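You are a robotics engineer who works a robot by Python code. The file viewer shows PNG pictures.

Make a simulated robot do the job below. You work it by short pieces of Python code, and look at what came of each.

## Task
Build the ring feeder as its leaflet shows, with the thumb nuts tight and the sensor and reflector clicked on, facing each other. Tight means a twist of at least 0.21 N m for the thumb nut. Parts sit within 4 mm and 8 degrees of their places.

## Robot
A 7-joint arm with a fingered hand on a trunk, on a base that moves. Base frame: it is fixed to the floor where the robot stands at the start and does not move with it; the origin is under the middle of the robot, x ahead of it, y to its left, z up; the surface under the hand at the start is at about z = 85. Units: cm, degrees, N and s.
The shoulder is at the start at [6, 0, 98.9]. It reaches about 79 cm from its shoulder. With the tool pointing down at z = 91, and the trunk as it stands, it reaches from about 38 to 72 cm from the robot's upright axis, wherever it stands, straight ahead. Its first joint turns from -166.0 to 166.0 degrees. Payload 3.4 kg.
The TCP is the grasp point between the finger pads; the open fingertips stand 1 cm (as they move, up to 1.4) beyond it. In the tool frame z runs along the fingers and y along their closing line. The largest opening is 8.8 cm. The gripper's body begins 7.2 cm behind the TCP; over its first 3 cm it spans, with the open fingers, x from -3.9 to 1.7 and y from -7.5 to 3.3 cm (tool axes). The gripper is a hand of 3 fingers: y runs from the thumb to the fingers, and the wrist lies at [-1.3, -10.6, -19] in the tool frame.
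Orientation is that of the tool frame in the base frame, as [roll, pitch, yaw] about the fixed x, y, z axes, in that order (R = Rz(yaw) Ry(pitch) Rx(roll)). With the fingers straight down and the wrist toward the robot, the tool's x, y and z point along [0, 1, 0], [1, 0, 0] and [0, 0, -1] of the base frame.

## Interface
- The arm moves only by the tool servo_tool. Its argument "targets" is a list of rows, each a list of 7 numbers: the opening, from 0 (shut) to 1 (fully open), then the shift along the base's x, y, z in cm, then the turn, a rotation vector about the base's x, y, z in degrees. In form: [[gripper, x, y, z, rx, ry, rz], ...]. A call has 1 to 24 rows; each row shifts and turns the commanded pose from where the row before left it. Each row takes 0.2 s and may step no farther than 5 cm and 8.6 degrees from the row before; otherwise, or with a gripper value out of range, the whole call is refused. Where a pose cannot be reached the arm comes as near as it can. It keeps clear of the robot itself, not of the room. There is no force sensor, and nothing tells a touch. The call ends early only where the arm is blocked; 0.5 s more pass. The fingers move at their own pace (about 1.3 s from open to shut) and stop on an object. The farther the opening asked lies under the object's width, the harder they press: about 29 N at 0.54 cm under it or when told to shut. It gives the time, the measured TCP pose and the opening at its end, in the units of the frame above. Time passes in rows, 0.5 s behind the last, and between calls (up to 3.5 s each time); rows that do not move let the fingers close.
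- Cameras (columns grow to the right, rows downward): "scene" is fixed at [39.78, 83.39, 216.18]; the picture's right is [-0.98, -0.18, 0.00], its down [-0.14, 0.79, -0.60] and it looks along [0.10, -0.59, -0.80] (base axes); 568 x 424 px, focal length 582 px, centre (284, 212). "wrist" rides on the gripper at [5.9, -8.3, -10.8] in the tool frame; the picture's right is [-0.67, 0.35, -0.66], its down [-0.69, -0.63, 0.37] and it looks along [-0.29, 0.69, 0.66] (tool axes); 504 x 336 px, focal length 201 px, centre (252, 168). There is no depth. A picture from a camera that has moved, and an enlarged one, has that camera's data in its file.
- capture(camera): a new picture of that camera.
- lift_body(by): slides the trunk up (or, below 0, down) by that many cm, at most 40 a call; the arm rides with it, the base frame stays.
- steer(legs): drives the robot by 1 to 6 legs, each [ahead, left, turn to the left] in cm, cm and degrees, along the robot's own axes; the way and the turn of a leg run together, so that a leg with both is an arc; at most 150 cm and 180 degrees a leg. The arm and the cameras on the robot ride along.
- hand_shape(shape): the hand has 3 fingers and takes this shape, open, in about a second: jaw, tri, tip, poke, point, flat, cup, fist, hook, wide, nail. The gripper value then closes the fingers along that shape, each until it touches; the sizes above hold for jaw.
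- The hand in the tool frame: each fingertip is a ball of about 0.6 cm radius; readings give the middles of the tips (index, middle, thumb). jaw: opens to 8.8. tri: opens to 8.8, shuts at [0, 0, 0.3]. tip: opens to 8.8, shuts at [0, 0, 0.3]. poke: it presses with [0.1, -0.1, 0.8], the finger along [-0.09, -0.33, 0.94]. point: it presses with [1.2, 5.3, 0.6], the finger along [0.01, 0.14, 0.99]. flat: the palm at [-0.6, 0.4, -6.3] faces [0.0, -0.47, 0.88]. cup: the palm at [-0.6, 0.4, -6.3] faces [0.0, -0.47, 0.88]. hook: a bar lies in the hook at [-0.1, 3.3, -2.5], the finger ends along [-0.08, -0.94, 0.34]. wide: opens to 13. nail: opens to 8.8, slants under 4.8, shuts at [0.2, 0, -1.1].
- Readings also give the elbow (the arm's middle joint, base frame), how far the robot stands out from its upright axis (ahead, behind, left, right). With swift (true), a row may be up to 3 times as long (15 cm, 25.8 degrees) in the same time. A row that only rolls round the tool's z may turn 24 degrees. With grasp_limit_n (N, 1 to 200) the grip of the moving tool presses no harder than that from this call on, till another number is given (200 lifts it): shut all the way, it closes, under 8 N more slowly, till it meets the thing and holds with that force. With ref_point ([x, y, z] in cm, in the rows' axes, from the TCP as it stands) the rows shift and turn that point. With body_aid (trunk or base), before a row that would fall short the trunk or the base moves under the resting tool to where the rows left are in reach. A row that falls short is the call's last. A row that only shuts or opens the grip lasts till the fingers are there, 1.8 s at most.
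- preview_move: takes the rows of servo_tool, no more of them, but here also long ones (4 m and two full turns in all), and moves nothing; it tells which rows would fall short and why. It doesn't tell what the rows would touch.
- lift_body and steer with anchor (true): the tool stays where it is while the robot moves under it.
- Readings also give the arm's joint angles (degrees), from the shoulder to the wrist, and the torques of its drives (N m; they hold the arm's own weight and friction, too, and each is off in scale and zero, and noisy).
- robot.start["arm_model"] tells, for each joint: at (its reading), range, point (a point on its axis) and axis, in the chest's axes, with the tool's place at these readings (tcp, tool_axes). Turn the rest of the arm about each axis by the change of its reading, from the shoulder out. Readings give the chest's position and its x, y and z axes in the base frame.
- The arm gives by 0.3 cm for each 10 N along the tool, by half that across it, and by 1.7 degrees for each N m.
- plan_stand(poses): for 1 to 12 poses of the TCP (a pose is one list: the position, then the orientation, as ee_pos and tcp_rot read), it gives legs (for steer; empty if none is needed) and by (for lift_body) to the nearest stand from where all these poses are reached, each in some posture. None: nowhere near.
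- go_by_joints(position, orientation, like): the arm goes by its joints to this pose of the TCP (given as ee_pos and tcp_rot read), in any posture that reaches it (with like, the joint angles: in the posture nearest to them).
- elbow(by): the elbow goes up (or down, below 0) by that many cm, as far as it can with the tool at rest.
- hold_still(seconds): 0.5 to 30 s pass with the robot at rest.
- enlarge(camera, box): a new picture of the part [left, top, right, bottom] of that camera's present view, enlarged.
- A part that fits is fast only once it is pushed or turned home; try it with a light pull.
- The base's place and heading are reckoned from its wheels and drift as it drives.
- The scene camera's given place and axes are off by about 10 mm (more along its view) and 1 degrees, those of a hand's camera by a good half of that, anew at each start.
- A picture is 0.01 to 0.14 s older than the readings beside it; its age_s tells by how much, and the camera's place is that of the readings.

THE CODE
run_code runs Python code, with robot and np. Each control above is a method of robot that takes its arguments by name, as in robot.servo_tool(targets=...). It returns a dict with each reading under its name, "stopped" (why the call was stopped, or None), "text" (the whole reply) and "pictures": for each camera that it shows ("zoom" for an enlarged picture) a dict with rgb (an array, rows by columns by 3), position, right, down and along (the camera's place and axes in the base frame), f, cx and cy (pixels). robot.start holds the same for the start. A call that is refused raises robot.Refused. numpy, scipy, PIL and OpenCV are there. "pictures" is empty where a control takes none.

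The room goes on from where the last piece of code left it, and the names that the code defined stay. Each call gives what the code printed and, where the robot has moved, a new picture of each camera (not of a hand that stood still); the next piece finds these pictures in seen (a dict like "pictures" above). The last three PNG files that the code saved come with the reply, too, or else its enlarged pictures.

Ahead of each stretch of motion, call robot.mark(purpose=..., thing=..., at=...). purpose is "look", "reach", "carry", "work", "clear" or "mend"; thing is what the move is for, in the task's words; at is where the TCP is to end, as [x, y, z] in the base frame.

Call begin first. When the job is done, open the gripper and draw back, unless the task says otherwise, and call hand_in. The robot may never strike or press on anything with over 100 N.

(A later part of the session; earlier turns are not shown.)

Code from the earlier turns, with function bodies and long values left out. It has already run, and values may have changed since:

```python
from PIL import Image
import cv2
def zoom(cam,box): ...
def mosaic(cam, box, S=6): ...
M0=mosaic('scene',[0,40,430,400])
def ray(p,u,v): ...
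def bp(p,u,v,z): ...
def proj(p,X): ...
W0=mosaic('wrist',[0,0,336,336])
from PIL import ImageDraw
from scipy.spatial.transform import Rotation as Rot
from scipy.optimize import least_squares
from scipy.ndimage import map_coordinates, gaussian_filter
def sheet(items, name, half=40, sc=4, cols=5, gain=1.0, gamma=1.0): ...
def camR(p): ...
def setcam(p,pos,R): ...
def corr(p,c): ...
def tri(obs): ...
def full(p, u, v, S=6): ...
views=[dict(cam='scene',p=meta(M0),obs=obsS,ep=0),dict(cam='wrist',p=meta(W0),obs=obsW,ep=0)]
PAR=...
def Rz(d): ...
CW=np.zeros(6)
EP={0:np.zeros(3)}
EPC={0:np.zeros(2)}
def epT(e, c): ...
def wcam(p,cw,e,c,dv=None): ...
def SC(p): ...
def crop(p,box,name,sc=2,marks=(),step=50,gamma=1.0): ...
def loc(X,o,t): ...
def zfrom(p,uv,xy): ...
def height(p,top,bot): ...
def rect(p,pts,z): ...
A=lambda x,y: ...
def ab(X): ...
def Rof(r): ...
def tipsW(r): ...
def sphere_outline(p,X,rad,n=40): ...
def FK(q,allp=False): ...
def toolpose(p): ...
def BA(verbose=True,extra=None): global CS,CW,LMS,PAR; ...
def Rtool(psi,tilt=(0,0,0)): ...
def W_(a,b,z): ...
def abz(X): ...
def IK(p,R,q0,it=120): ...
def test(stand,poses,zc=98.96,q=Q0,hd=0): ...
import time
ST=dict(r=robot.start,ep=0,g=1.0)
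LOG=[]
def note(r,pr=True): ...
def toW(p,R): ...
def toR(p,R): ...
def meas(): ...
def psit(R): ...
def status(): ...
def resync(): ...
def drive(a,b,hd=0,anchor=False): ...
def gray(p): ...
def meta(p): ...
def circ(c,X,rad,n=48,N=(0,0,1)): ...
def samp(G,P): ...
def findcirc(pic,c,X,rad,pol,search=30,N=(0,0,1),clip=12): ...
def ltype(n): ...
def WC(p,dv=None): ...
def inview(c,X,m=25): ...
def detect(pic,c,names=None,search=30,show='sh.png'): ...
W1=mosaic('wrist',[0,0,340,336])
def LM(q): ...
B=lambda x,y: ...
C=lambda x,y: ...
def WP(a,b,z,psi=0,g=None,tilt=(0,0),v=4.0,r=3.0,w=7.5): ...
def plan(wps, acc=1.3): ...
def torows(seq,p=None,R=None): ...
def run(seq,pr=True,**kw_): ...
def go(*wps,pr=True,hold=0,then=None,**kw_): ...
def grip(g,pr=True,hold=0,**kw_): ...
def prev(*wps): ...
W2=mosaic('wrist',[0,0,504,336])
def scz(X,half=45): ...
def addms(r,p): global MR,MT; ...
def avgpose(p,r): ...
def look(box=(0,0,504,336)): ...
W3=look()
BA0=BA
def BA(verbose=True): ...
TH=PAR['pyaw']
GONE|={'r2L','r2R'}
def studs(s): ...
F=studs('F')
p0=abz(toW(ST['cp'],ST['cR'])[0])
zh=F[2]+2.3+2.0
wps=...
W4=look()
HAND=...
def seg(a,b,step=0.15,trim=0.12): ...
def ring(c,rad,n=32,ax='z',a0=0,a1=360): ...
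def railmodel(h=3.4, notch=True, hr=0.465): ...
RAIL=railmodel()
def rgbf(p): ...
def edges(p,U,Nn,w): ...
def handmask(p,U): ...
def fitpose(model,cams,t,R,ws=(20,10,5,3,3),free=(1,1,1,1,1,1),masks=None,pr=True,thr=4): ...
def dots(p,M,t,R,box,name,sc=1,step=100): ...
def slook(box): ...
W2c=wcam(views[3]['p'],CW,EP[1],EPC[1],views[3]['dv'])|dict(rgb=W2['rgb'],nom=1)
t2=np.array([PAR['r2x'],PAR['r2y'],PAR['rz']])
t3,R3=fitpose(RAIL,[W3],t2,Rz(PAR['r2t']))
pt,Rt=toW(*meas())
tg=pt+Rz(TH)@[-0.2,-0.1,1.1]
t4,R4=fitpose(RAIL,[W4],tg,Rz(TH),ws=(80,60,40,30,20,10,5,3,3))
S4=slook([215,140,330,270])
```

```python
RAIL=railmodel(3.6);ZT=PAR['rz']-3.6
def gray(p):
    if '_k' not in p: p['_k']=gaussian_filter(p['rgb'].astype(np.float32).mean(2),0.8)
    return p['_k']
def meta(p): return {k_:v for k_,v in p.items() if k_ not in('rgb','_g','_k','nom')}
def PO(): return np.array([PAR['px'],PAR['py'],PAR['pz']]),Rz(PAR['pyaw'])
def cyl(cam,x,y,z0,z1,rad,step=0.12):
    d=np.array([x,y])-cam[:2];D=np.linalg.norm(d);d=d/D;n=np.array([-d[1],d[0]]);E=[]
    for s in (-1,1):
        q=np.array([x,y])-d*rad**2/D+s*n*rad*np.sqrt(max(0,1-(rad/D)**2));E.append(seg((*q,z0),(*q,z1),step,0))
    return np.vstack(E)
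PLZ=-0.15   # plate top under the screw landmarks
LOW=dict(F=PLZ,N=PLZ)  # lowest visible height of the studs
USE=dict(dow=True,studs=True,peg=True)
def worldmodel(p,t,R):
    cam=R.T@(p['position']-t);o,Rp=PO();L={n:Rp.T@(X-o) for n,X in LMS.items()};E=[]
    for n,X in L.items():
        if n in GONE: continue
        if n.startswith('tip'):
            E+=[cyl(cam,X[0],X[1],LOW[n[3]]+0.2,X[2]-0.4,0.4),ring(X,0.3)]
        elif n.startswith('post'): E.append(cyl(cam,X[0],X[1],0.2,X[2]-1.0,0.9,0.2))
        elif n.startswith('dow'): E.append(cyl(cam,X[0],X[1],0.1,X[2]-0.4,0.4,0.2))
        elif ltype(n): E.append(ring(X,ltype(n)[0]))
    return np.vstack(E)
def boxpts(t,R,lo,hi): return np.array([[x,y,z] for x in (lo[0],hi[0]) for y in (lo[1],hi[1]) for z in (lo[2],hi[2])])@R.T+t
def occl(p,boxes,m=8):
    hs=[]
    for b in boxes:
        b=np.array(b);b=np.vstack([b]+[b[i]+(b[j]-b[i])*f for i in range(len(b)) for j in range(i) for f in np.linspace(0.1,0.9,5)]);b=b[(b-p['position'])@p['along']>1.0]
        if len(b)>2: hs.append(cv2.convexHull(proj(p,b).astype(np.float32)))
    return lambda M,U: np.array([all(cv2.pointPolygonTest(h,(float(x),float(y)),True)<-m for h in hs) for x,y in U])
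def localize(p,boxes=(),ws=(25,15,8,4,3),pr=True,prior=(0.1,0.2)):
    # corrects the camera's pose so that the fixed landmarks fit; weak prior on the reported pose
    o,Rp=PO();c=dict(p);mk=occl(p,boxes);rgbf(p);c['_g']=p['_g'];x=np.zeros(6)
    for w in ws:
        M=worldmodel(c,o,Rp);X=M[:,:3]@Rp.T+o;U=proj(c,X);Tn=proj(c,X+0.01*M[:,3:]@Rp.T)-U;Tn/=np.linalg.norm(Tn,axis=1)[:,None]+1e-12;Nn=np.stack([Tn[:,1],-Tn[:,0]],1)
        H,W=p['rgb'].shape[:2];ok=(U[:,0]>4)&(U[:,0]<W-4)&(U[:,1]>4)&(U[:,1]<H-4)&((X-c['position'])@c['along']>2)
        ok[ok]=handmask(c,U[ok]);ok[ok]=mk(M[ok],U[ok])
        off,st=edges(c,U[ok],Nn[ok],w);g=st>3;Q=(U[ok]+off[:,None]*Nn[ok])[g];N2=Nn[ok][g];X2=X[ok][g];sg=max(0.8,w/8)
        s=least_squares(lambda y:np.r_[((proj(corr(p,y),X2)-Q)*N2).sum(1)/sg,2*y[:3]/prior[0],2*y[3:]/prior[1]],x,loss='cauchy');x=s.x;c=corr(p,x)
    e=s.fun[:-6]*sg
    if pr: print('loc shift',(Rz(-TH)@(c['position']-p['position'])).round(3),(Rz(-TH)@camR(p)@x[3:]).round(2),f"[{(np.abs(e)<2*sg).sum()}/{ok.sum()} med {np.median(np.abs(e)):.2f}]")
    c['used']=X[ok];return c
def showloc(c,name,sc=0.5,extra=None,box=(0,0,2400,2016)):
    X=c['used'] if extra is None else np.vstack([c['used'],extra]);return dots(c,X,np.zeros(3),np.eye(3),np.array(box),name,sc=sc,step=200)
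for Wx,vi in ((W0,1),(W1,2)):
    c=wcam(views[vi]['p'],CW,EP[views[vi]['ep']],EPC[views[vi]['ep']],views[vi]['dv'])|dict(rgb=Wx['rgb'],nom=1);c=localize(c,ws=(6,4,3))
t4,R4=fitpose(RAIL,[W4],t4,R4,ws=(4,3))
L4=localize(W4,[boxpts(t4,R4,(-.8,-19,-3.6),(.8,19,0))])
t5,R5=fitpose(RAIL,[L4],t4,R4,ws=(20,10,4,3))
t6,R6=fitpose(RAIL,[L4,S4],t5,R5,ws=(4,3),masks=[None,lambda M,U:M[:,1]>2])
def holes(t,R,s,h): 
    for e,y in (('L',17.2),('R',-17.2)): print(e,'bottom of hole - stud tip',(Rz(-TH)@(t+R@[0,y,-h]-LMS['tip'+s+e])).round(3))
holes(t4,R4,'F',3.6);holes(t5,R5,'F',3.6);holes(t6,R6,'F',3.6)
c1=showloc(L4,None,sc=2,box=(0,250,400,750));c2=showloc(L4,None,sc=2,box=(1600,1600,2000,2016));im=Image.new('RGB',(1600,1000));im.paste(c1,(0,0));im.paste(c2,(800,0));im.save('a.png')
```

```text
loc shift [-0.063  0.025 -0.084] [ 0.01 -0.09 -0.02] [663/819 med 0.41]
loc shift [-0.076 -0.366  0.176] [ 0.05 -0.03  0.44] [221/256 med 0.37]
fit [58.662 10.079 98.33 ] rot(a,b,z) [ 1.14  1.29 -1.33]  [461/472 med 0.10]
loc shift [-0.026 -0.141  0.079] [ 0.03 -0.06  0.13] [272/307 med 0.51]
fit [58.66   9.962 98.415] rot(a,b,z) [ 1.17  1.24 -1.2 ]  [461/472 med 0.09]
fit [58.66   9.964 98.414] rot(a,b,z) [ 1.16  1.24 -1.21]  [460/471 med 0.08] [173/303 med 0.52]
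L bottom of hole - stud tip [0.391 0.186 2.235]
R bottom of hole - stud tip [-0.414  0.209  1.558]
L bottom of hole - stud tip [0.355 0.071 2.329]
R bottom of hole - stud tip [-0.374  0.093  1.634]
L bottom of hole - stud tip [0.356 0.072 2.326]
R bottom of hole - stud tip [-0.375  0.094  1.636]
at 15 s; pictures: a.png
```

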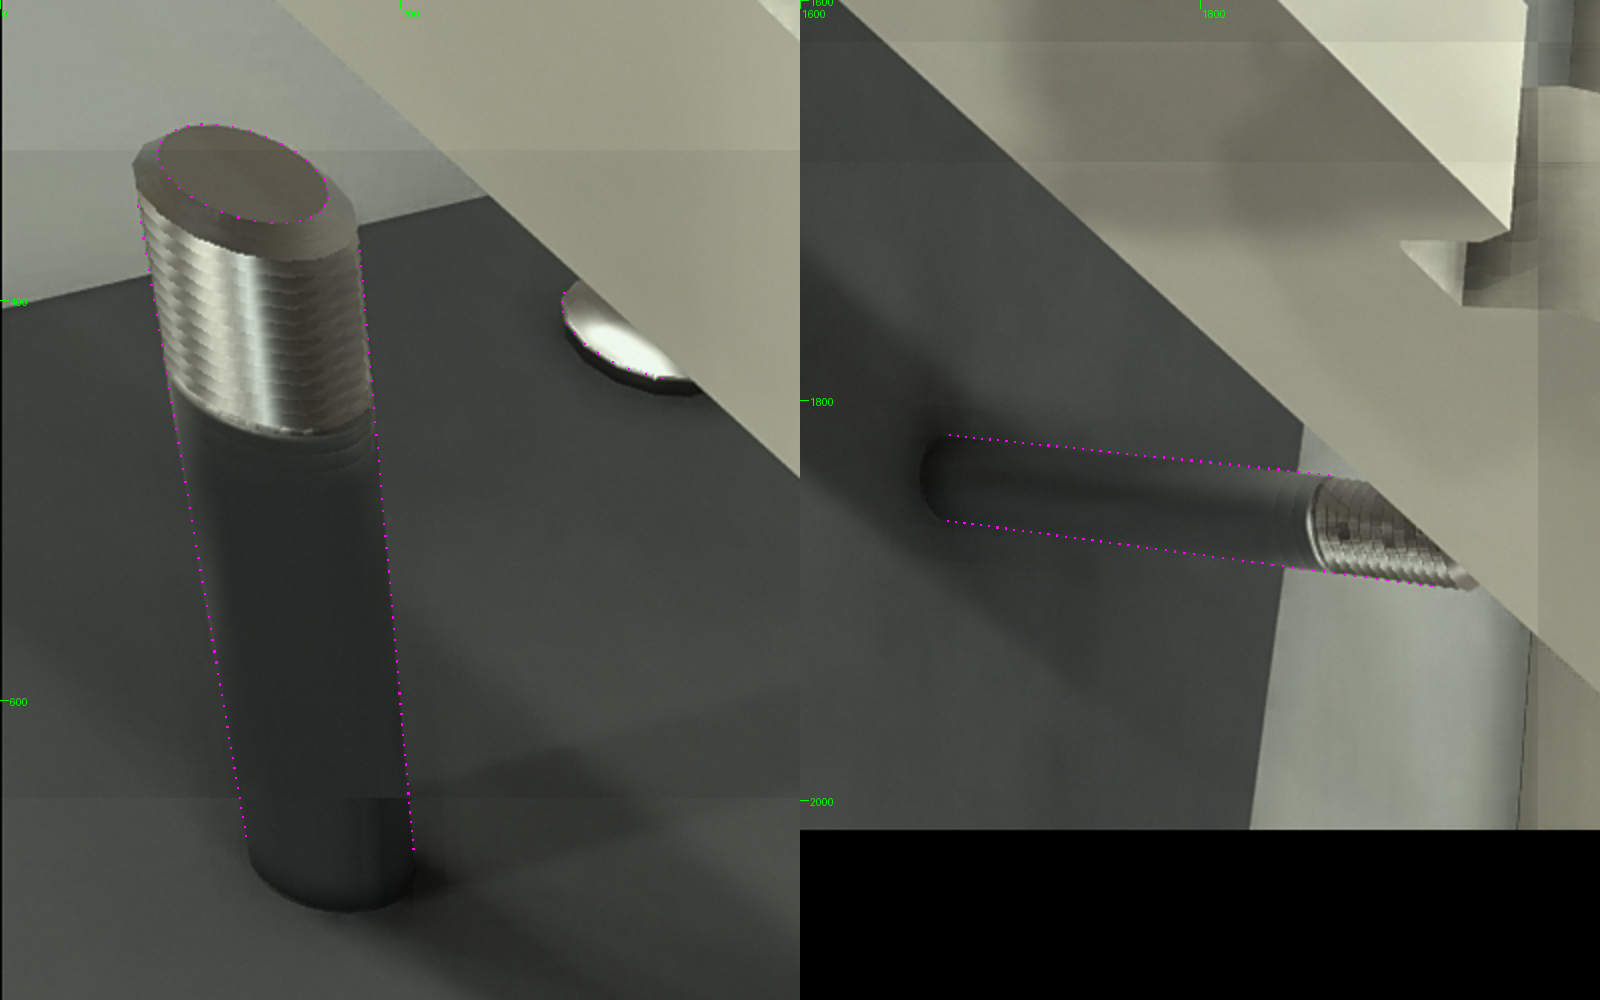

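```python
def cmdW(): return toW(ST['cp'],ST['cR'])
def target(t,R,td,Rd,v=1.0,g=None,r=1.0):
    p,Rc=cmdW();D=Rd@R.T;return dict(p=td+D@(p-t),R=D@Rc,g=g,v=v,r=r,w=6.0)
def shift(da=0,db=0,dz=0,v=1.0,g=None,r=1.0,dpsi=0):
    p,Rc=cmdW();return dict(p=p+Rz(TH)@[da,db,dz],R=Rz(dpsi)@Rc,g=g,v=v,r=r,w=7.5)
def mid(s): return (LMS['tip'+s+'L']+LMS['tip'+s+'R'])/2
def railstate(s,h,M,t,R,sbox=None,ws=(30,20,10,5,3),boxes=(),smask=None):
    global Wl,Ll,Sl
    Wl=look();t,R=fitpose(M,[Wl],t,R,ws=ws,pr=False)
    Ll=localize(Wl,[boxpts(t,R,(-.8,-19,-h),(.8,19,0))]+list(boxes),prior=(0.04,0.08))
    D=camR(Ll)@camR(Wl).T;t=Ll['position']+D@(t-Wl['position']);R=D@R
    t,R=fitpose(M,[Ll],t,R,ws=(4,3));holes(t,R,s,h)
    u=proj(SC(robot.start['pictures']['scene']),t+R@[0,12,0]);Sl=slook([int(u[0])-45,int(u[1])-45,int(u[0])+45,int(u[1])+45])
    ts,Rs=fitpose(M,[Sl],t,R,ws=(6,4,3),free=(1,1,0,0,0,0),masks=[smask or (lambda M,U:M[:,1]>8)],pr=False);print('scene says shift',(Rz(-TH)@(ts-t)).round(3))
    return t,R
td=mid('F')+[0,0,3.6+0.3];Rd=Rz(PAR['pyaw'])
go(target(t6,R6,td,Rd))
t,R=railstate('F',3.6,RAIL,td,Rd)
```

```text
t=16.0 abz=[58.85 10.21 95.45] psi=1.19 tilt=[-1.07 -1.32] w=0.67 q=[-33, -3, 0, 119, -36, 35, 56] zc=98.89 stop=None err=[ 0.2   0.19 -0.01] [ 0.08 -0.07 -0.01]
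loc shift [-0.073  0.046  0.018] [-0.04 -0.08  0.02] [192/272 med 0.42]
fit [58.7   10.002 96.566] rot(a,b,z) [-0.35 -0.05 -1.12]  [53/456 med 1.46]
L bottom of hole - stud tip [0.445 0.018 0.027]
R bottom of hole - stud tip [-0.225  0.033  0.234]
scene says shift [ 0.057  0.01  -0.   ]
at 16 s; pictures: scene, wrist, 340_zoom.png, 342_zoom.png, 343_zoom.png
```

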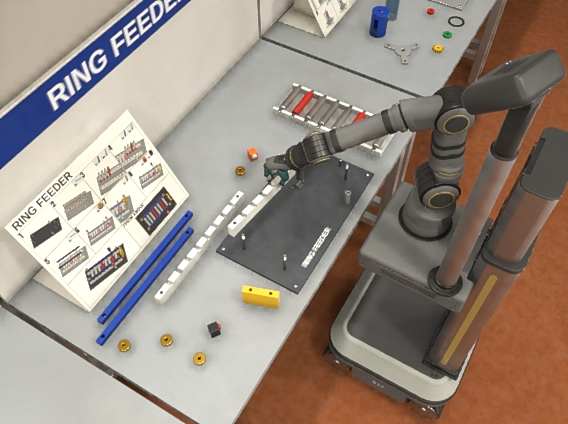

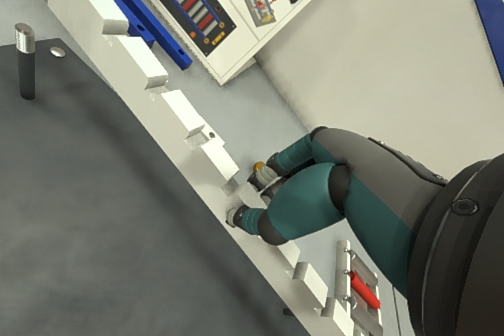

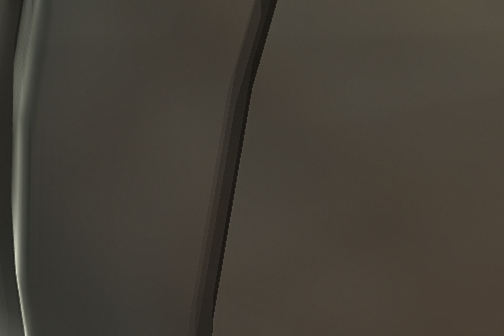

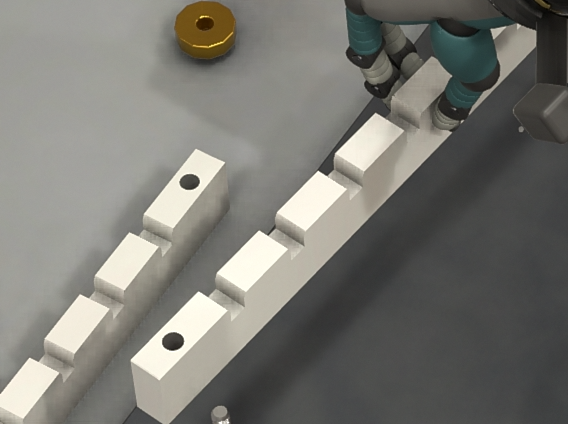

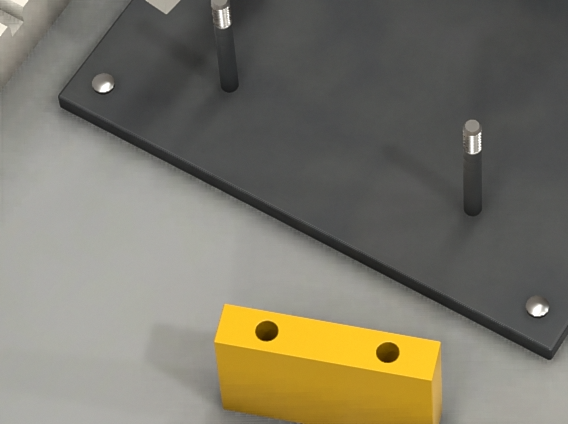

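```python
print(ST['r']['fingertips'],[ (l['time_s'],l['width'],l['fingertips']) for l in LOG[-3:]])
W5=look()
best=None
for yaw in (-4,-6,-8,-10):
    t,R=fitpose(RAIL,[W5],td,Rz(PAR['pyaw']+yaw),ws=(80,50,30,15,8,4,3))
crop(W5,[1100,850,2000,1600],'a.png',sc=1.3,step=100)
Z=scz(cmdW()[0]);crop(Z,[140,70,440,310],'b.png',sc=3.5,step=50)
```

```text
[[0.35, 0.85, 0.35], [-1.2, 0.66, 0.22], [0.18, -1.23, 0.1]] [(10.4, 1.0, [[0.59, 0.83, 0.33], [-0.97, 0.9, 0.25], [-0.02, -1.33, 0.18]]), (14.7, 0.75, [[0.59, 0.83, 0.33], [-0.97, 0.9, 0.25], [0.07, -1.33, 0.14]]), (16.0, 0.67, [[0.35, 0.85, 0.35], [-1.2, 0.66, 0.22], [0.18, -1.23, 0.1]])]
fit [58.183 10.195 97.048] rot(a,b,z) [ 0.75 -2.47 -9.08]  [175/353 med 0.13]
fit [58.609 10.002 96.553] rot(a,b,z) [ -1.44   0.03 -10.63]  [370/374 med 0.09]
fit [58.609 10.002 96.553] rot(a,b,z) [ -1.44   0.03 -10.63]  [370/374 med 0.09]
fit [58.609 10.002 96.553] rot(a,b,z) [ -1.44   0.03 -10.63]  [370/374 med 0.09]
at 16 s; pictures: a.png, b.png
```

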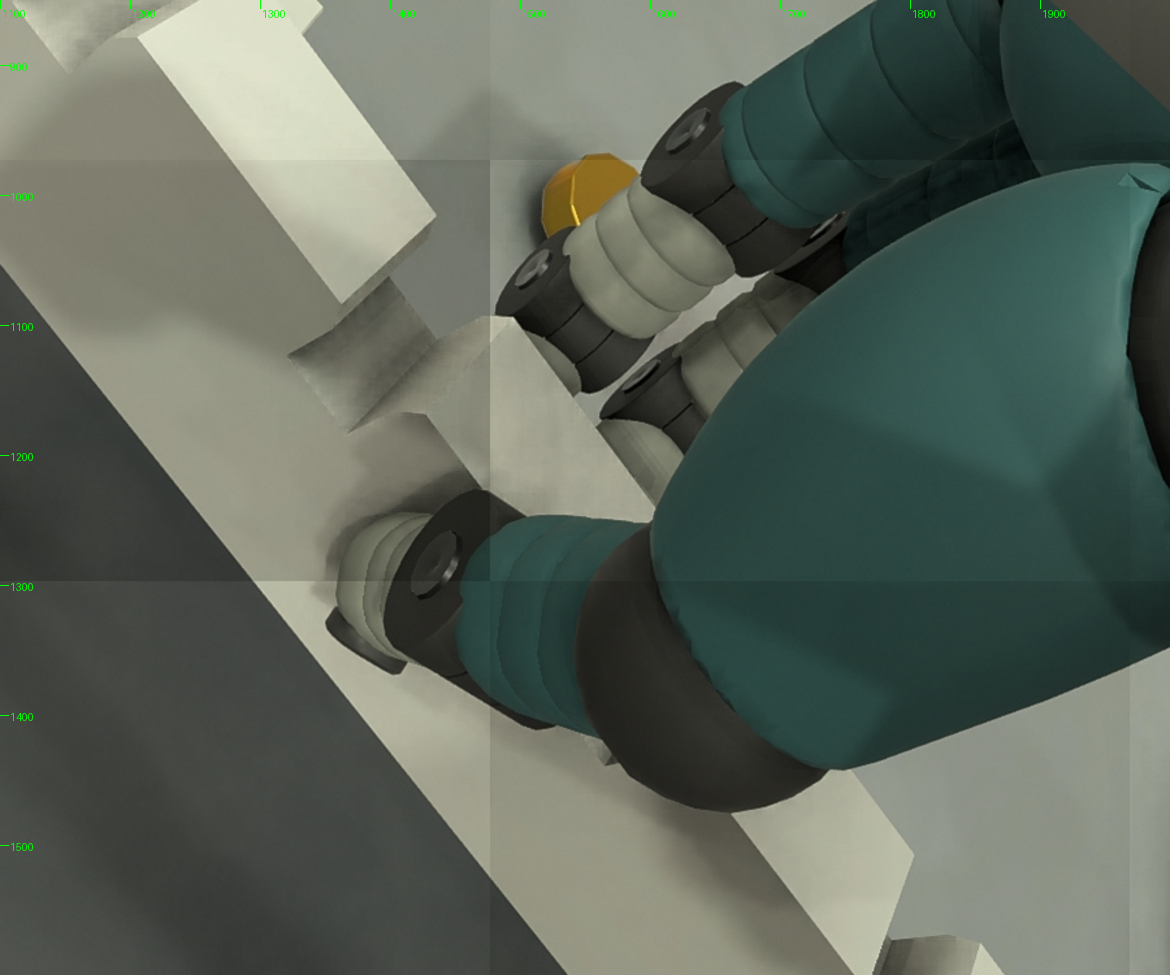

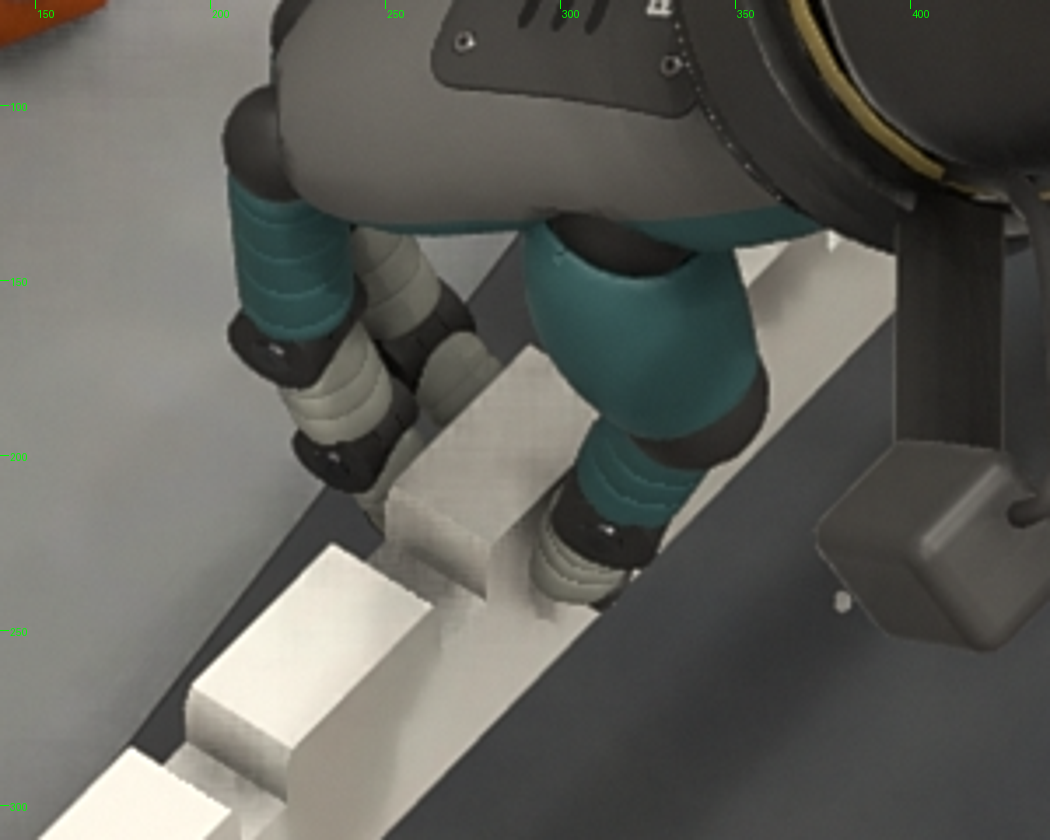

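```python
robot.mark(purpose='mend',thing='side rail',at=(cmdW()[0]+[0,0,1.2]).tolist())
t5,R5=t,R
go(shift(dz=1.2,v=0.8),hold=3,grasp_limit_n=13)
print(ST['r']['fingertips'])
W6=look()
def findrail(M,W,t0,yaws=(0,-3,-6,-9,-12,3),R0=None):
    res=[]
    for yaw in yaws:
        t,R=fitpose(M,[W],t0,Rz(PAR['pyaw']+yaw) if R0 is None else Rz(yaw)@R0,ws=(80,50,30,15,8,4),pr=False)
        X=M[:,:3]@R.T+t;U=proj(W,X);Tn=proj(W,X+0.01*M[:,3:]@R.T)-U;Tn/=np.linalg.norm(Tn,axis=1)[:,None];Nn=np.stack([Tn[:,1],-Tn[:,0]],1)
        H,Wd=W['rgb'].shape[:2];ok=(U[:,0]>4)&(U[:,0]<Wd-4)&(U[:,1]>4)&(U[:,1]<H-4)&handmask(W,U)
        off,st=edges(W,U[ok],Nn[ok],4);sc=((np.abs(off)<1.2)&(st>4)).mean();res.append((sc,t,R))
        if sc>0.8: break
    sc,t,R=max(res,key=lambda x:x[0]);print('score %.2f'%sc,end=' ');return fitpose(M,[W],t,R,ws=(3,3))
t,R=findrail(RAIL,W6,t5+[0,0,1.2])
Image.new('RGB',(8,8)).save('z.png')
```

```text
t=17.7 abz=[58.86 10.21 96.8 ] psi=1.19 tilt=[-1.27 -1.33] w=0.92 q=[-34, -4, 0, 118, -34, 37, 53] zc=98.89 stop=None err=[0.21 0.19 0.14] [-0.12 -0.07 -0.01]
[[0.42, 0.94, 0.2], [-0.9, 0.88, 0.38], [-0.01, -1.47, 0.34]]
score 0.95 fit [58.572 10.039 97.766] rot(a,b,z) [-0.06 -0.11 -1.44]  [440/457 med 0.09]
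at 18 s; pictures: scene, wrist, z.png
```

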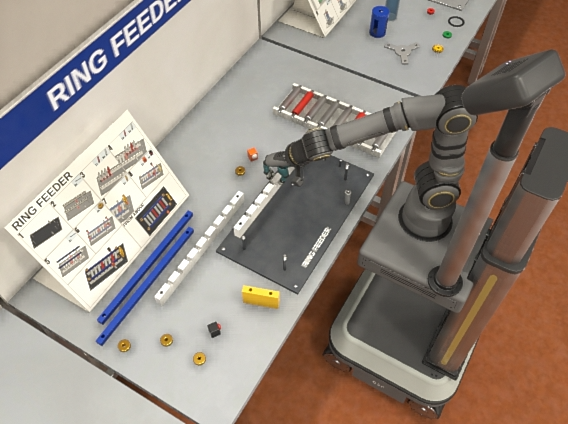

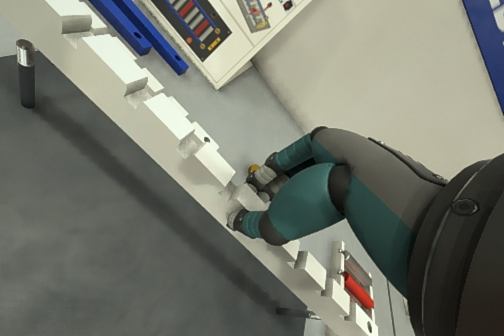

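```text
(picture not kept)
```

```python
def quick(M,t,R,**kw_):
    W=look();return (W,)+findrail(M,W,t,R0=R,yaws=(0,-3,3,-6,6))
for i in range(2):
    note(robot.hold_still(seconds=0.7));W6,t,R=quick(RAIL,t,R)
Image.new('RGB',(8,8)).save('z.png')
```

```text
t=18.4 abz=[58.86 10.21 96.8 ] psi=1.09 tilt=[-1.18 -1.32] w=0.92 q=[-34, -4, 0, 118, -34, 37, 53] zc=98.89 stop=None err=[0.21 0.19 0.14] [-0.02 -0.07 -0.11]
score 0.96 fit [58.555 10.034 97.76 ] rot(a,b,z) [ 0.22 -0.14 -0.85]  [446/460 med 0.09]
t=19.1 abz=[58.86 10.21 96.8 ] psi=1.09 tilt=[-1.18 -1.32] w=0.92 q=[-34, -4, 0, 118, -34, 37, 53] zc=98.89 stop=None err=[0.21 0.19 0.14] [-0.02 -0.07 -0.11]
score 0.96 fit [58.553 10.032 97.756] rot(a,b,z) [ 0.47 -0.14 -1.11]  [446/459 med 0.08]
at 19 s; pictures: scene, wrist, z.png
```

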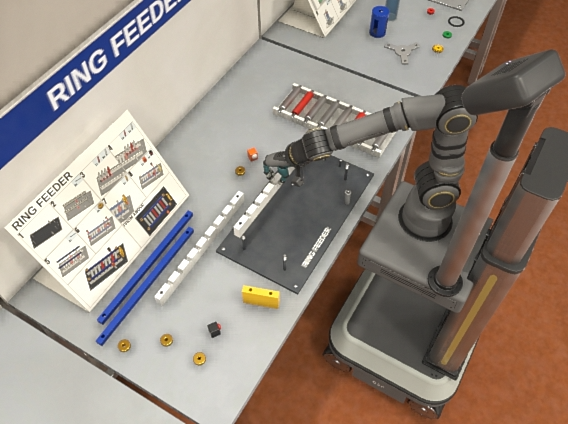

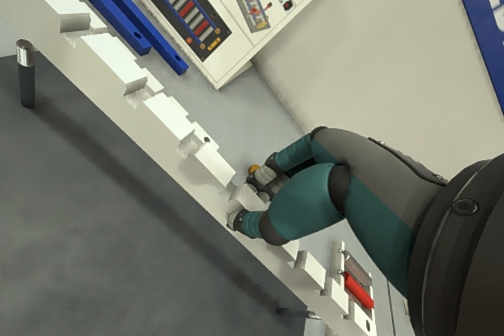

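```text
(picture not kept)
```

```python
def railstate(s,h,M,t,R,boxes=(),smask=None,scene=True):
    global Wl,Ll,Sl
    Wl=look();t,R=findrail(M,Wl,t,R0=R,yaws=(0,-3,3,-6,6));holes(t,R,s,h)
    Ll=localize(Wl,[boxpts(t,R,(-.8,-19,-h),(.8,19,0))]+list(boxes),prior=(0.04,0.08))
    D=camR(Ll)@camR(Wl).T;t=Ll['position']+D@(t-Wl['position']);R=D@R
    t,R=fitpose(M,[Ll],t,R,ws=(4,3));holes(t,R,s,h)
    if scene:
        u=proj(SC(robot.start['pictures']['scene']),t+R@[0,12,0]);Sl=slook([int(u[0])-45,int(u[1])-45,int(u[0])+45,int(u[1])+45])
        ts,Rs=fitpose(M,[Sl],t,R,ws=(6,4,3),free=(1,1,0,0,0,0),masks=[smask or (lambda M,U:M[:,1]>8)],pr=False);print('scene says shift',(Rz(-TH)@(ts-t)).round(3))
    Image.new('RGB',(8,8)).save('z.png')
    return t,R
def rot_ab(ra=0,rb=0,rz=0): return Rot.from_rotvec(np.radians(Rz(TH)@[ra,rb,rz])).as_matrix()
robot.mark(purpose='carry',thing='side rail',at=W_(F[0],F[1],PAR['pz']+2.3).tolist())
td=mid('F')+[0,0,3.6+0.35];Rd=Rz(PAR['pyaw'])
Rp=rot_ab(0.6,0,0.08)@R
go(target(t,Rp,td,Rd,v=0.35),hold=2)
t,R=railstate('F',3.6,RAIL,td,Rd)
```

```text
t=20.9 abz=[58.88 10.07 95.73] psi=2.40 tilt=[-2.36 -1.  ] w=0.87 q=[-33, -3, 0, 119, -35, 36, 53] zc=98.89 stop=None err=[0.19 0.14 0.04] [-0.16  0.16  0.14]
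score 0.97 fit [58.606  9.802 96.662] rot(a,b,z) [0.71 0.95 1.59]  [463/476 med 0.09]
L bottom of hole - stud tip [-0.522 -0.12   0.445]
R bottom of hole - stud tip [ 0.428 -0.097  0.009]
loc shift [-0.046  0.014  0.042] [ 0.05 -0.04  0.01] [221/267 med 0.39]
fit [58.567  9.826 96.705] rot(a,b,z) [0.77 0.91 1.6 ]  [463/476 med 0.09]
L bottom of hole - stud tip [-0.56  -0.093  0.504]
R bottom of hole - stud tip [ 0.394 -0.069  0.036]
scene says shift [-0.087  0.067  0.002]
at 21 s; pictures: scene, wrist, z.png
```

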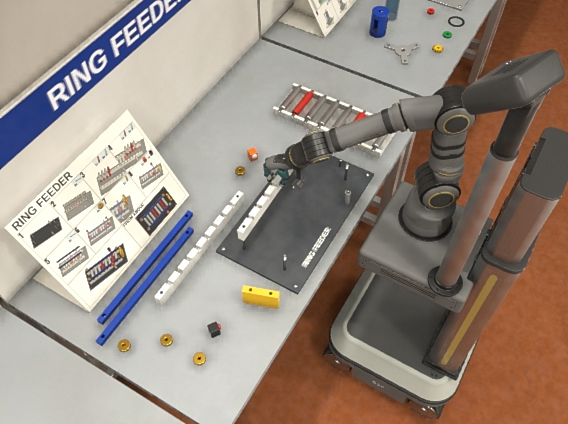

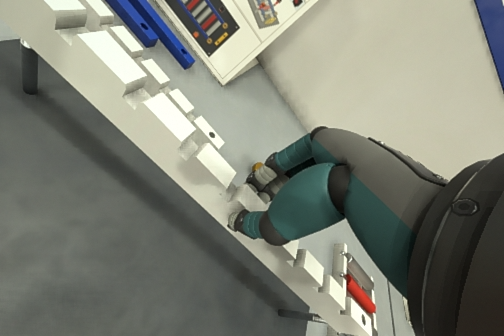

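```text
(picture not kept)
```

```python
robot.mark(purpose='mend',thing='side rail',at=(cmdW()[0]+[0,0,0.4]).tolist())
td=mid('F')+[0,0,3.6+0.7]
go(target(t,rot_ab(1.0,0,-1.0)@R,td,Rd,v=0.3))
t,R=td,Rd
for i in range(6):
    t0=time.time();W=look((0,0,420,336));t,R=findrail(RAIL,W,t,R0=R,yaws=(0,-3,3));print(round(time.time()-t0,1),ST['r']['fingertips'])
    if i<5: note(robot.hold_still(seconds=0.5))
Image.new('RGB',(8,8)).save('z.png')
```

```text
t=21.6 abz=[59.03 10.21 96.1 ] psi=1.74 tilt=[-3.94 -1.92] w=0.86 q=[-34, -2, 0, 118, -38, 38, 56] zc=98.89 stop=None err=[ 0.3   0.19 -0.02] [0.04 0.1  0.09]
score 0.98 fit [58.772  9.994 97.076] rot(a,b,z) [-1.29  0.07  0.84]  [465/475 med 0.09]
41.3 [[0.42, 0.94, 0.2], [-0.97, 0.93, 0.32], [-0.17, -1.38, 0.3]]
t=22.1 abz=[59.03 10.24 96.11] psi=1.65 tilt=[-4.14 -2.02] w=0.86 q=[-34, -2, 0, 118, -38, 38, 56] zc=98.89 stop=None err=[ 0.3   0.22 -0.01] [-0.15 -0.01 -0.  ]
score 0.98 fit [58.766 10.006 97.087] rot(a,b,z) [-0.51 -0.01  0.95]  [469/476 med 0.09]
42.4 [[0.42, 0.94, 0.2], [-0.97, 0.93, 0.32], [-0.17, -1.38, 0.3]]
t=22.6 abz=[59.02 10.24 96.11] psi=1.65 tilt=[-4.14 -2.02] w=0.86 q=[-34, -2, 0, 118, -38, 38, 56] zc=98.89 stop=None err=[ 0.29  0.22 -0.01] [-0.15 -0.01 -0.  ]
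score 0.98 fit [58.764 10.023 97.087] rot(a,b,z) [-1.38  0.02  0.91]  [469/477 med 0.10]
44.3 [[0.42, 0.94, 0.2], [-0.97, 0.93, 0.32], [-0.17, -1.38, 0.3]]
t=23.1 abz=[59.02 10.24 96.11] psi=1.65 tilt=[-4.14 -2.02] w=0.86 q=[-34, -2, 0, 118, -38, 38, 56] zc=98.89 stop=None err=[ 0.29  0.22 -0.01] [-0.15 -0.01 -0.  ]
score 0.98 fit [58.764 10.024 97.087] rot(a,b,z) [-1.33  0.03  0.86]  [465/475 med 0.10]
43.0 [[0.42, 0.94, 0.2], [-0.97, 0.93, 0.32], [-0.17, -1.38, 0.3]]
t=23.6 abz=[59.03 10.24 96.11] psi=1.65 tilt=[-4.14 -2.02] w=0.86 q=[-34, -2, 0, 118, -38, 38, 56] zc=98.89 stop=None err=[ 0.3   0.22 -0.01] [-0.15 -0.01 -0.  ]
score 0.99 fit [58.769 10.014 97.087] rot(a,b,z) [-0.75  0.    0.87]  [471/476 med 0.09]
43.2 [[0.42, 0.94, 0.2], [-0.97, 0.93, 0.32], [-0.17, -1.38, 0.3]]
t=24.1 abz=[59.02 10.24 96.11] psi=1.65 tilt=[-4.14 -2.02] w=0.86 q=[-34, -2, 0, 118, -38, 38, 56] zc=98.89 stop=None err=[ 0.29  0.22 -0.01] [-0.15 -0.01 -0.  ]
score 0.98 fit [58.76  10.047 97.087] rot(a,b,z) [-1.23 -0.13  0.29]  [457/466 med 0.09]
44.6 [[0.42, 0.94, 0.2], [-0.97, 0.93, 0.32], [-0.11, -1.37, 0.3]]
at 24 s; pictures: scene, wrist, z.png
```

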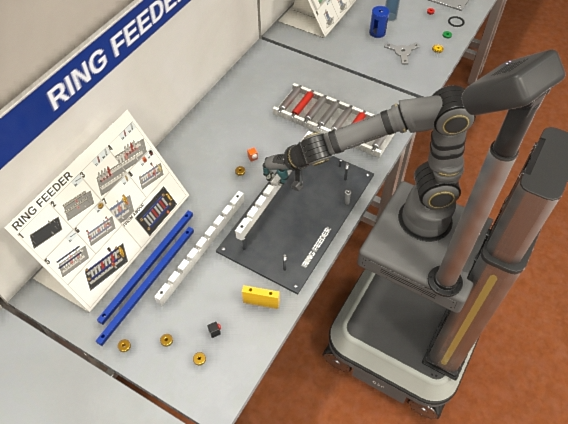

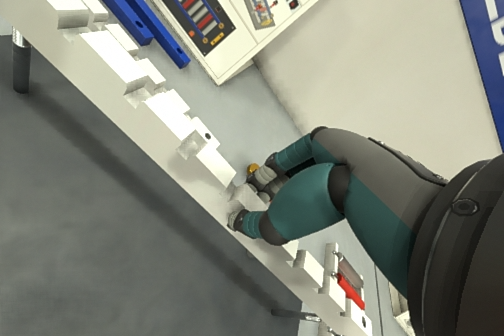

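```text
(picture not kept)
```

```python
def mosaic(cam,box,S=6,Z=6):
    H,W=(336,504) if cam=='wrist' else (424,568)
    b0=robot.start['pictures'][cam];f0,cx0,cy0=b0['f'],b0['cx'],b0['cy']
    l,t,r,b=box
    out=np.zeros((int((b-t)*S),int((r-l)*S),3),np.uint8);tw,th=W/Z,H/Z
    nx=max(1,int(np.ceil((r-l-1)/(tw-1))));ny=max(1,int(np.ceil((b-t-1)/(th-1))))
    F=f0*S;CX=(cx0-l)*S;CY=(cy0-t)*S
    for j in range(ny):
        for i in range(nx):
            x0=max(0,min(l+i*(tw-1),W-tw));y0=max(0,min(t+j*(th-1),H-th))
            z=zoom(cam,[x0,y0,x0+tw,y0+th]);s=F/z['f']
            M=np.array([[s,0,CX-s*z['cx']+0.5*(s-1)],[0,s,CY-s*z['cy']+0.5*(s-1)]])
            w=cv2.warpAffine(z['rgb'],M,(out.shape[1],out.shape[0]),flags=cv2.INTER_CUBIC,borderMode=cv2.BORDER_REPLICATE)
            m=np.zeros(z['rgb'].shape[:2],np.uint8);m[1:-1,1:-1]=255
            m=cv2.warpAffine(m,M,(out.shape[1],out.shape[0]),flags=cv2.INTER_NEAREST)
            out[m>0]=w[m>0]
    d=dict(z);d.update(rgb=out,f=F,cx=CX,cy=CY);return d
def look(box=(0,0,402,334),Z=2.5):
    p=mosaic('wrist',box,Z=Z);addms(ST['r'],p);p=avgpose(p,ST['r']);return WC(p)|dict(nom=meta(p))
t0=time.time();W=look();print(time.time()-t0);t,R=findrail(RAIL,W,t,R0=R,yaws=(0,-3,3));print(time.time()-t0)
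note(robot.hold_still(seconds=0.5));W=look();t,R=findrail(RAIL,W,t,R0=R,yaws=(0,-3,3))
note(robot.hold_still(seconds=0.5));t,R=railstate('F',3.6,RAIL,t,R)
```

```text
6.383503198623657
score 0.97 fit [58.759 10.046 97.087] rot(a,b,z) [-1.22 -0.11  0.3 ]  [445/457 med 0.20]
8.631477355957031
t=24.6 abz=[59.02 10.24 96.11] psi=1.65 tilt=[-4.14 -2.02] w=0.86 q=[-34, -2, 0, 118, -38, 38, 56] zc=98.89 stop=None err=[ 0.29  0.22 -0.01] [-0.15 -0.01 -0.  ]
score 0.97 fit [58.76  10.049 97.087] rot(a,b,z) [-1.3  -0.1   0.29]  [445/457 med 0.23]
t=25.1 abz=[59.02 10.24 96.11] psi=1.65 tilt=[-4.14 -2.02] w=0.86 q=[-34, -2, 0, 118, -38, 38, 56] zc=98.89 stop=None err=[ 0.29  0.22 -0.01] [-0.15 -0.01 -0.  ]
score 0.97 fit [58.759 10.043 97.087] rot(a,b,z) [-1.04 -0.11  0.37]  [449/460 med 0.20]
L bottom of hole - stud tip [0.063 0.017 0.341]
R bottom of hole - stud tip [0.284 0.03  0.964]
loc shift [-0.145 -0.095 -0.011] [ 0.11 -0.1   0.07] [240/288 med 0.67]
fit [58.639  9.977 97.079] rot(a,b,z) [-0.93 -0.22  0.43]  [449/460 med 0.20]
L bottom of hole - stud tip [-0.07  -0.042  0.366]
R bottom of hole - stud tip [ 0.189 -0.029  0.922]
scene says shift [ 0.008  0.066 -0.001]
at 25 s; pictures: scene, wrist, z.png
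```

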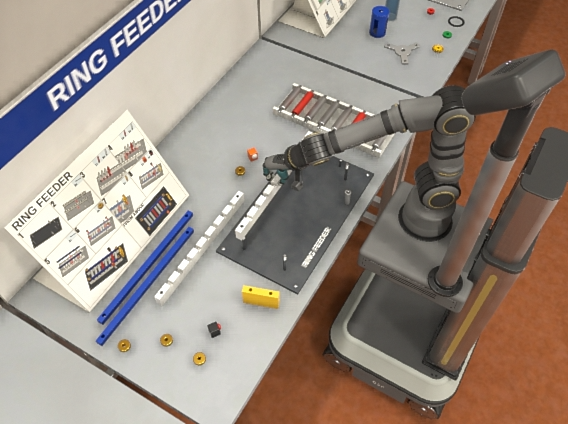

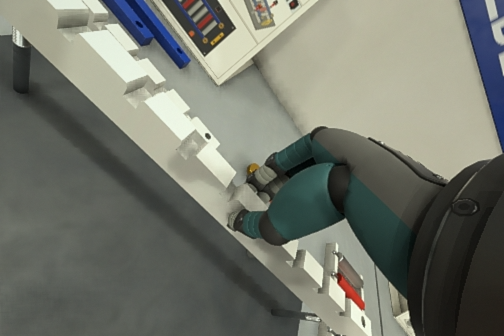

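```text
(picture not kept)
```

```python
robot.mark(purpose='carry',thing='side rail',at=W_(F[0],F[1],PAR['pz']+2.3).tolist())
go(shift(0.03,0.0,-0.72,v=0.4))
t,R=railstate('F',3.6,RAIL,t-[0,0,0.72],R)
```

```text
t=26.1 abz=[59.04 10.2  95.48] psi=1.65 tilt=[-4.14 -2.02] w=0.86 q=[-34, -2, 1, 119, -39, 37, 57] zc=98.89 stop=None err=[0.28 0.19 0.08] [-0.15 -0.01 -0.  ]
score 0.97 fit [58.749  9.971 96.463] rot(a,b,z) [-1.08 -0.13  0.38]  [448/459 med 0.24]
L bottom of hole - stud tip [ 0.05  -0.059 -0.296]
R bottom of hole - stud tip [ 0.279 -0.044  0.352]
loc shift [-0.134 -0.043  0.008] [ 0.01 -0.07  0.08] [223/269 med 0.60]
fit [58.636  9.941 96.482] rot(a,b,z) [-1.07 -0.21  0.46]  [448/459 med 0.24]
L bottom of hole - stud tip [-0.081 -0.088 -0.276]
R bottom of hole - stud tip [ 0.194 -0.073  0.369]
scene says shift [ 0.004  0.045 -0.001]
at 26 s; pictures: scene, wrist, z.png
```

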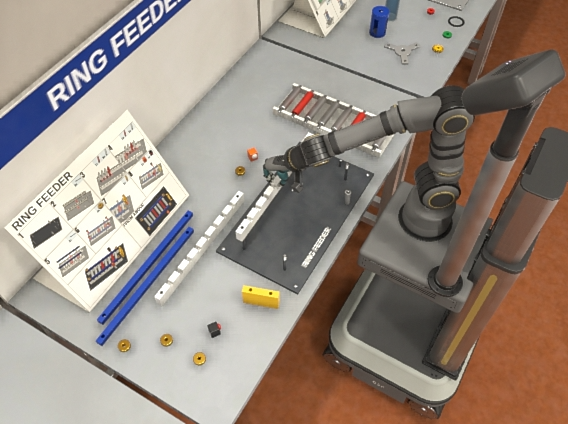

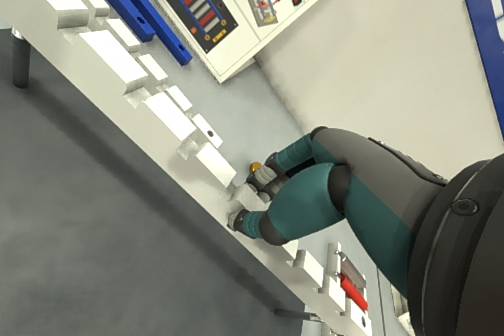

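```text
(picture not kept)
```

```python
go(shift(-0.11,0.04,-0.08,v=0.1,r=0.05),shift(-0.11,0.04,-1.1,v=0.4))
t,R=railstate('F',3.6,RAIL,t-[0,0,1.1],R,scene=False)
```

```text
t=27.4 abz=[58.81 10.26 94.39] psi=1.65 tilt=[-4.14 -2.02] w=0.86 q=[-34, -1, 1, 120, -41, 36, 60] zc=98.89 stop=None err=[0.16 0.2  0.09] [-0.15 -0.01 -0.  ]
score 0.98 fit [58.582 10.068 95.364] rot(a,b,z) [-1.   -0.09  0.19]  [452/458 med 0.23]
L bottom of hole - stud tip [-0.061  0.043 -1.372]
R bottom of hole - stud tip [ 0.051  0.056 -0.77 ]
loc shift [-0.056 -0.045 -0.035] [ 0.05 -0.08  0.06] [173/227 med 0.65]
fit [58.546 10.039 95.336] rot(a,b,z) [-0.96 -0.16  0.24]  [452/458 med 0.23]
L bottom of hole - stud tip [-0.11   0.018 -1.387]
R bottom of hole - stud tip [ 0.036  0.031 -0.811]
at 27 s; pictures: scene, wrist, z.png
```

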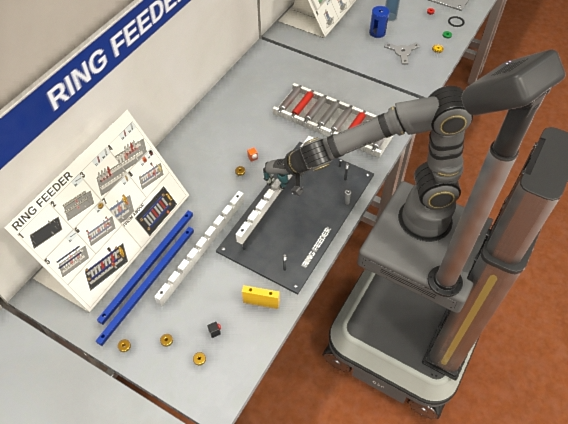

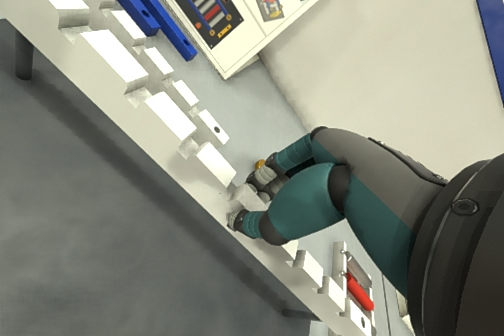

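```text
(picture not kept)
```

```python
PT_=PAR['pz']-0.17
td=np.array([*mid('F')[:2],PT_+3.6]);
w=target(t,R,td+[0,0,4.6],Rd,v=0.8,r=0.5);w2=target(t,R,td+[0,0,0.8],Rd,v=1.5,r=0.3);w3=target(t,R,td,Rd,v=0.5)
go(w,w2,w3)
t,R=railstate('F',3.6,RAIL,td,Rd,scene=False);print(td[2])
```

```text
t=29.1 abz=[58.94 10.25 88.74] psi=1.33 tilt=[-3.06 -1.87] w=0.86 q=[-34, 5, 0, 125, -54, 28, 75] zc=98.89 stop=None err=[0.24 0.26 0.12] [-0.01 -0.04 -0.06]
score 0.96 fit [58.605 10.016 89.727] rot(a,b,z) [-0.01  0.12 -0.19]  [441/457 med 0.26]
L bottom of hole - stud tip [ 0.061  0.057 -6.712]
R bottom of hole - stud tip [-0.052  0.064 -6.704]
loc shift [-0.083 -0.051 -0.071] [ 0.09 -0.12  0.05] [110/163 med 0.72]
fit [58.549  9.988 89.665] rot(a,b,z) [ 0.08 -0.01 -0.14]  [441/457 med 0.26]
L bottom of hole - stud tip [-3.000e-03  3.400e-02 -6.747e+00]
R bottom of hole - stud tip [-0.085  0.042 -6.794]
89.66434369894338
at 29 s; pictures: scene, wrist, z.png
```

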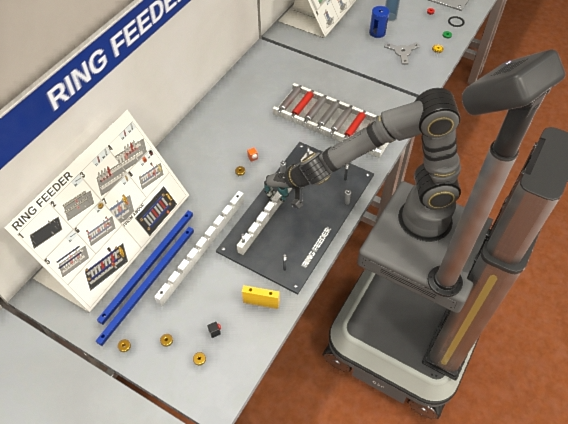

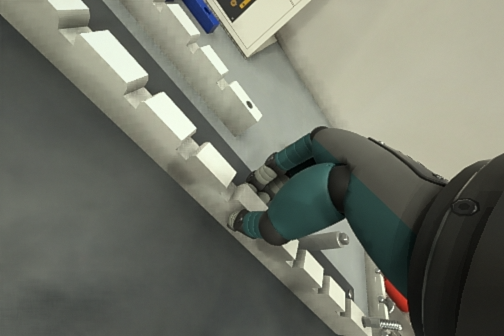

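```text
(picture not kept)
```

```python
ST['cp']=ST['cp']+Rz(TH)@[0.19,0.17,0.05]
LOW['F']=3.6
robot.mark(purpose='clear',thing='side rail',at=(cmdW()[0]+[0,0,3]).tolist())
grip(0.36,pr=False)
p0=abz(cmdW()[0]);r1=abz([PAR['r1x'],PAR['r1y'],PAR['rz']]);print(r1,PAR['r1t']-TH)
robot.mark(purpose='reach',thing='side rail',at=W_(r1[0],r1[1],r1[2]-1.1).tolist())
wps=[WP(p0[0],p0[1],p0[2]+6.5,0,0.42,v=3,r=4),WP(r1[0]-1.5,r1[1]-4,96,0,r=5),WP(r1[0]+0.2,r1[1]+0.1,r1[2]+2.2,0,v=3)]
go(*wps)
W=look();t1,R1=findrail(RAIL,W,W_(*r1),yaws=(0,));print(abz(t1)-r1)
Image.new('RGB',(8,8)).save('z.png')
```

```text
[68.39578681 32.19701016 88.65641194] 0.017204479184361077
t=33.2 abz=[68.49 32.42 90.78] psi=0.18 tilt=[-0.2  0.1] w=3.44 q=[-44, 51, 6, 50, -37, 57, 61] zc=98.89 stop=None err=[-0.11  0.12 -0.08] [-0.2   0.1   0.18]
score 0.89 fit [68.427 32.142 88.64 ] rot(a,b,z) [ 0.   -0.01  0.05]  [517/570 med 0.27]
[ 0.03124313 -0.05481135 -0.01678076]
at 33 s; pictures: scene, wrist, z.png
```

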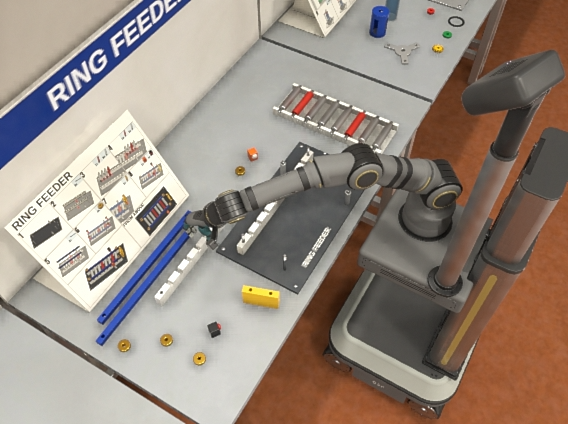

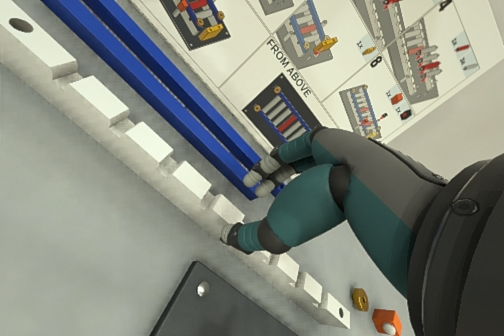

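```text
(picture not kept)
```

```python
print(abz(toW(*toolpose(W['nom']))[0]))
go(shift(0.05,-0.08,-3.3,v=1.8,g=0.36),then=0.0,hold=1,grasp_limit_n=10)
print(ST['r']['fingertips'])
GONE|={'r1L','r1R'}
N=studs('N');p0=abz(cmdW()[0]);zh=N[2]+2.5+1.5
prev(WP(p0[0],p0[1],p0[2]+5,0,v=1.5,r=3),WP(p0[0]-4,p0[1]-4,zh+1.5,0,v=2.8,r=4),WP(N[0]+0.2,N[1]+0.1,zh+1.5,0,v=3),WP(N[0]+0.2,N[1]+0.1,88.6,0,v=3))
```

```text
[68.53395119 32.33394525 90.81042906]
t=36.5 abz=[68.62 32.17 87.4 ] psi=0.18 tilt=[-0.2  0.1] w=1.02 q=[-45, 52, 4, 54, -38, 52, 64] zc=98.89 stop=None err=[-0.02 -0.04 -0.16] [-0.2   0.1   0.18]
[[0.46, 1.01, 0.32], [-0.85, 0.99, 0.3], [0.02, -1.41, 0.31]]
19 rows; every row is in reach
fingertips at the last pose, as now bent (base frame): [[47.7, -6.7, 88.3], [47.2, -8.0, 88.3], [45.3, -6.3, 88.3]]
at 37 s; pictures: scene, wrist
```

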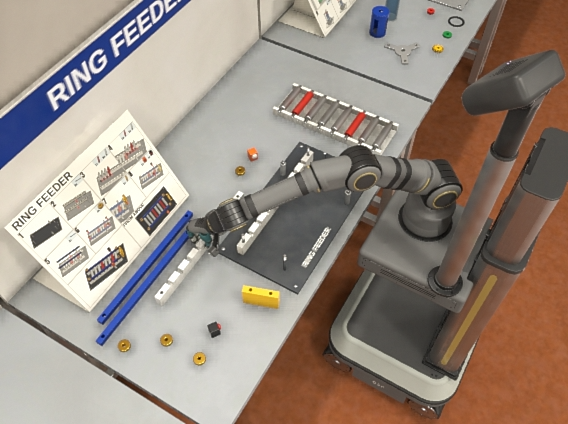

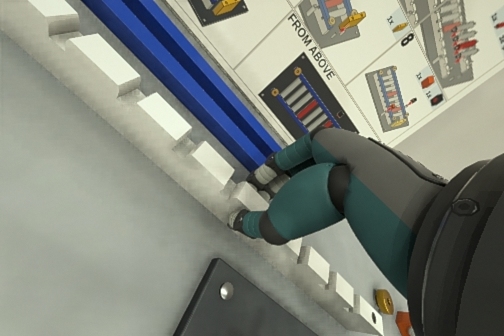

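```python
def lift(by,anchor=False):
    z0=ST['r']['chest position'][2]
    r=robot.lift_body(by=by,**(dict(anchor=True) if anchor else {}))
    if not anchor: ST['cp']=ST['cp']+[0,0,by]
    return note(r)
robot.mark(purpose='carry',thing='side rail',at=W_(N[0],N[1],88.6).tolist())
zh=N[2]+2.45+1.3
go(WP(p0[0],p0[1],p0[2]+6,0,v=1.6,r=3),WP(p0[0]-4,p0[1]-4,zh+2.5,0,v=2.8,r=4),WP(N[0]+0.2,N[1]+0.1,zh+4,0,v=2.8))
lift(-4)
td=mid('N')+[0,0,3.6+1.3]
t,R=railstate('N',3.6,RAIL,td,Rd)
```

```text
t=40.7 abz=[ 46.41  10.07 100.5 ] psi=0.18 tilt=[-0.2 -0. ] w=0.94 q=[-45, -27, 3, 131, -32, 54, 62] zc=98.94 stop=None err=[ 0.01  0.02 -0.09] [-0.2  -0.    0.18]
t=41.7 abz=[46.4  10.   96.66] psi=0.18 tilt=[-0.2 -0. ] w=0.94 q=[-45, -27, 3, 131, -32, 54, 62] zc=94.99 stop=None err=[-0.   -0.06  0.07] [-0.2  -0.    0.18]
score 0.95 fit [46.245 10.032 97.661] rot(a,b,z) [-0.9   0.57 -1.6 ]  [437/460 med 0.26]
L bottom of hole - stud tip [0.488 0.009 0.954]
R bottom of hole - stud tip [-0.471  0.034  1.497]
loc shift [-0.065 -0.033 -0.016] [-0.03  0.04  0.04] [332/455 med 0.59]
fit [46.177  9.999 97.642] rot(a,b,z) [-0.93  0.61 -1.56]  [437/460 med 0.26]
L bottom of hole - stud tip [ 0.406 -0.025  0.926]
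R bottom of hole - stud tip [-5.300e-01 -1.000e-03  1.488e+00]
scene says shift [ 0.005  0.052 -0.001]
at 42 s; pictures: scene, wrist, z.png
```

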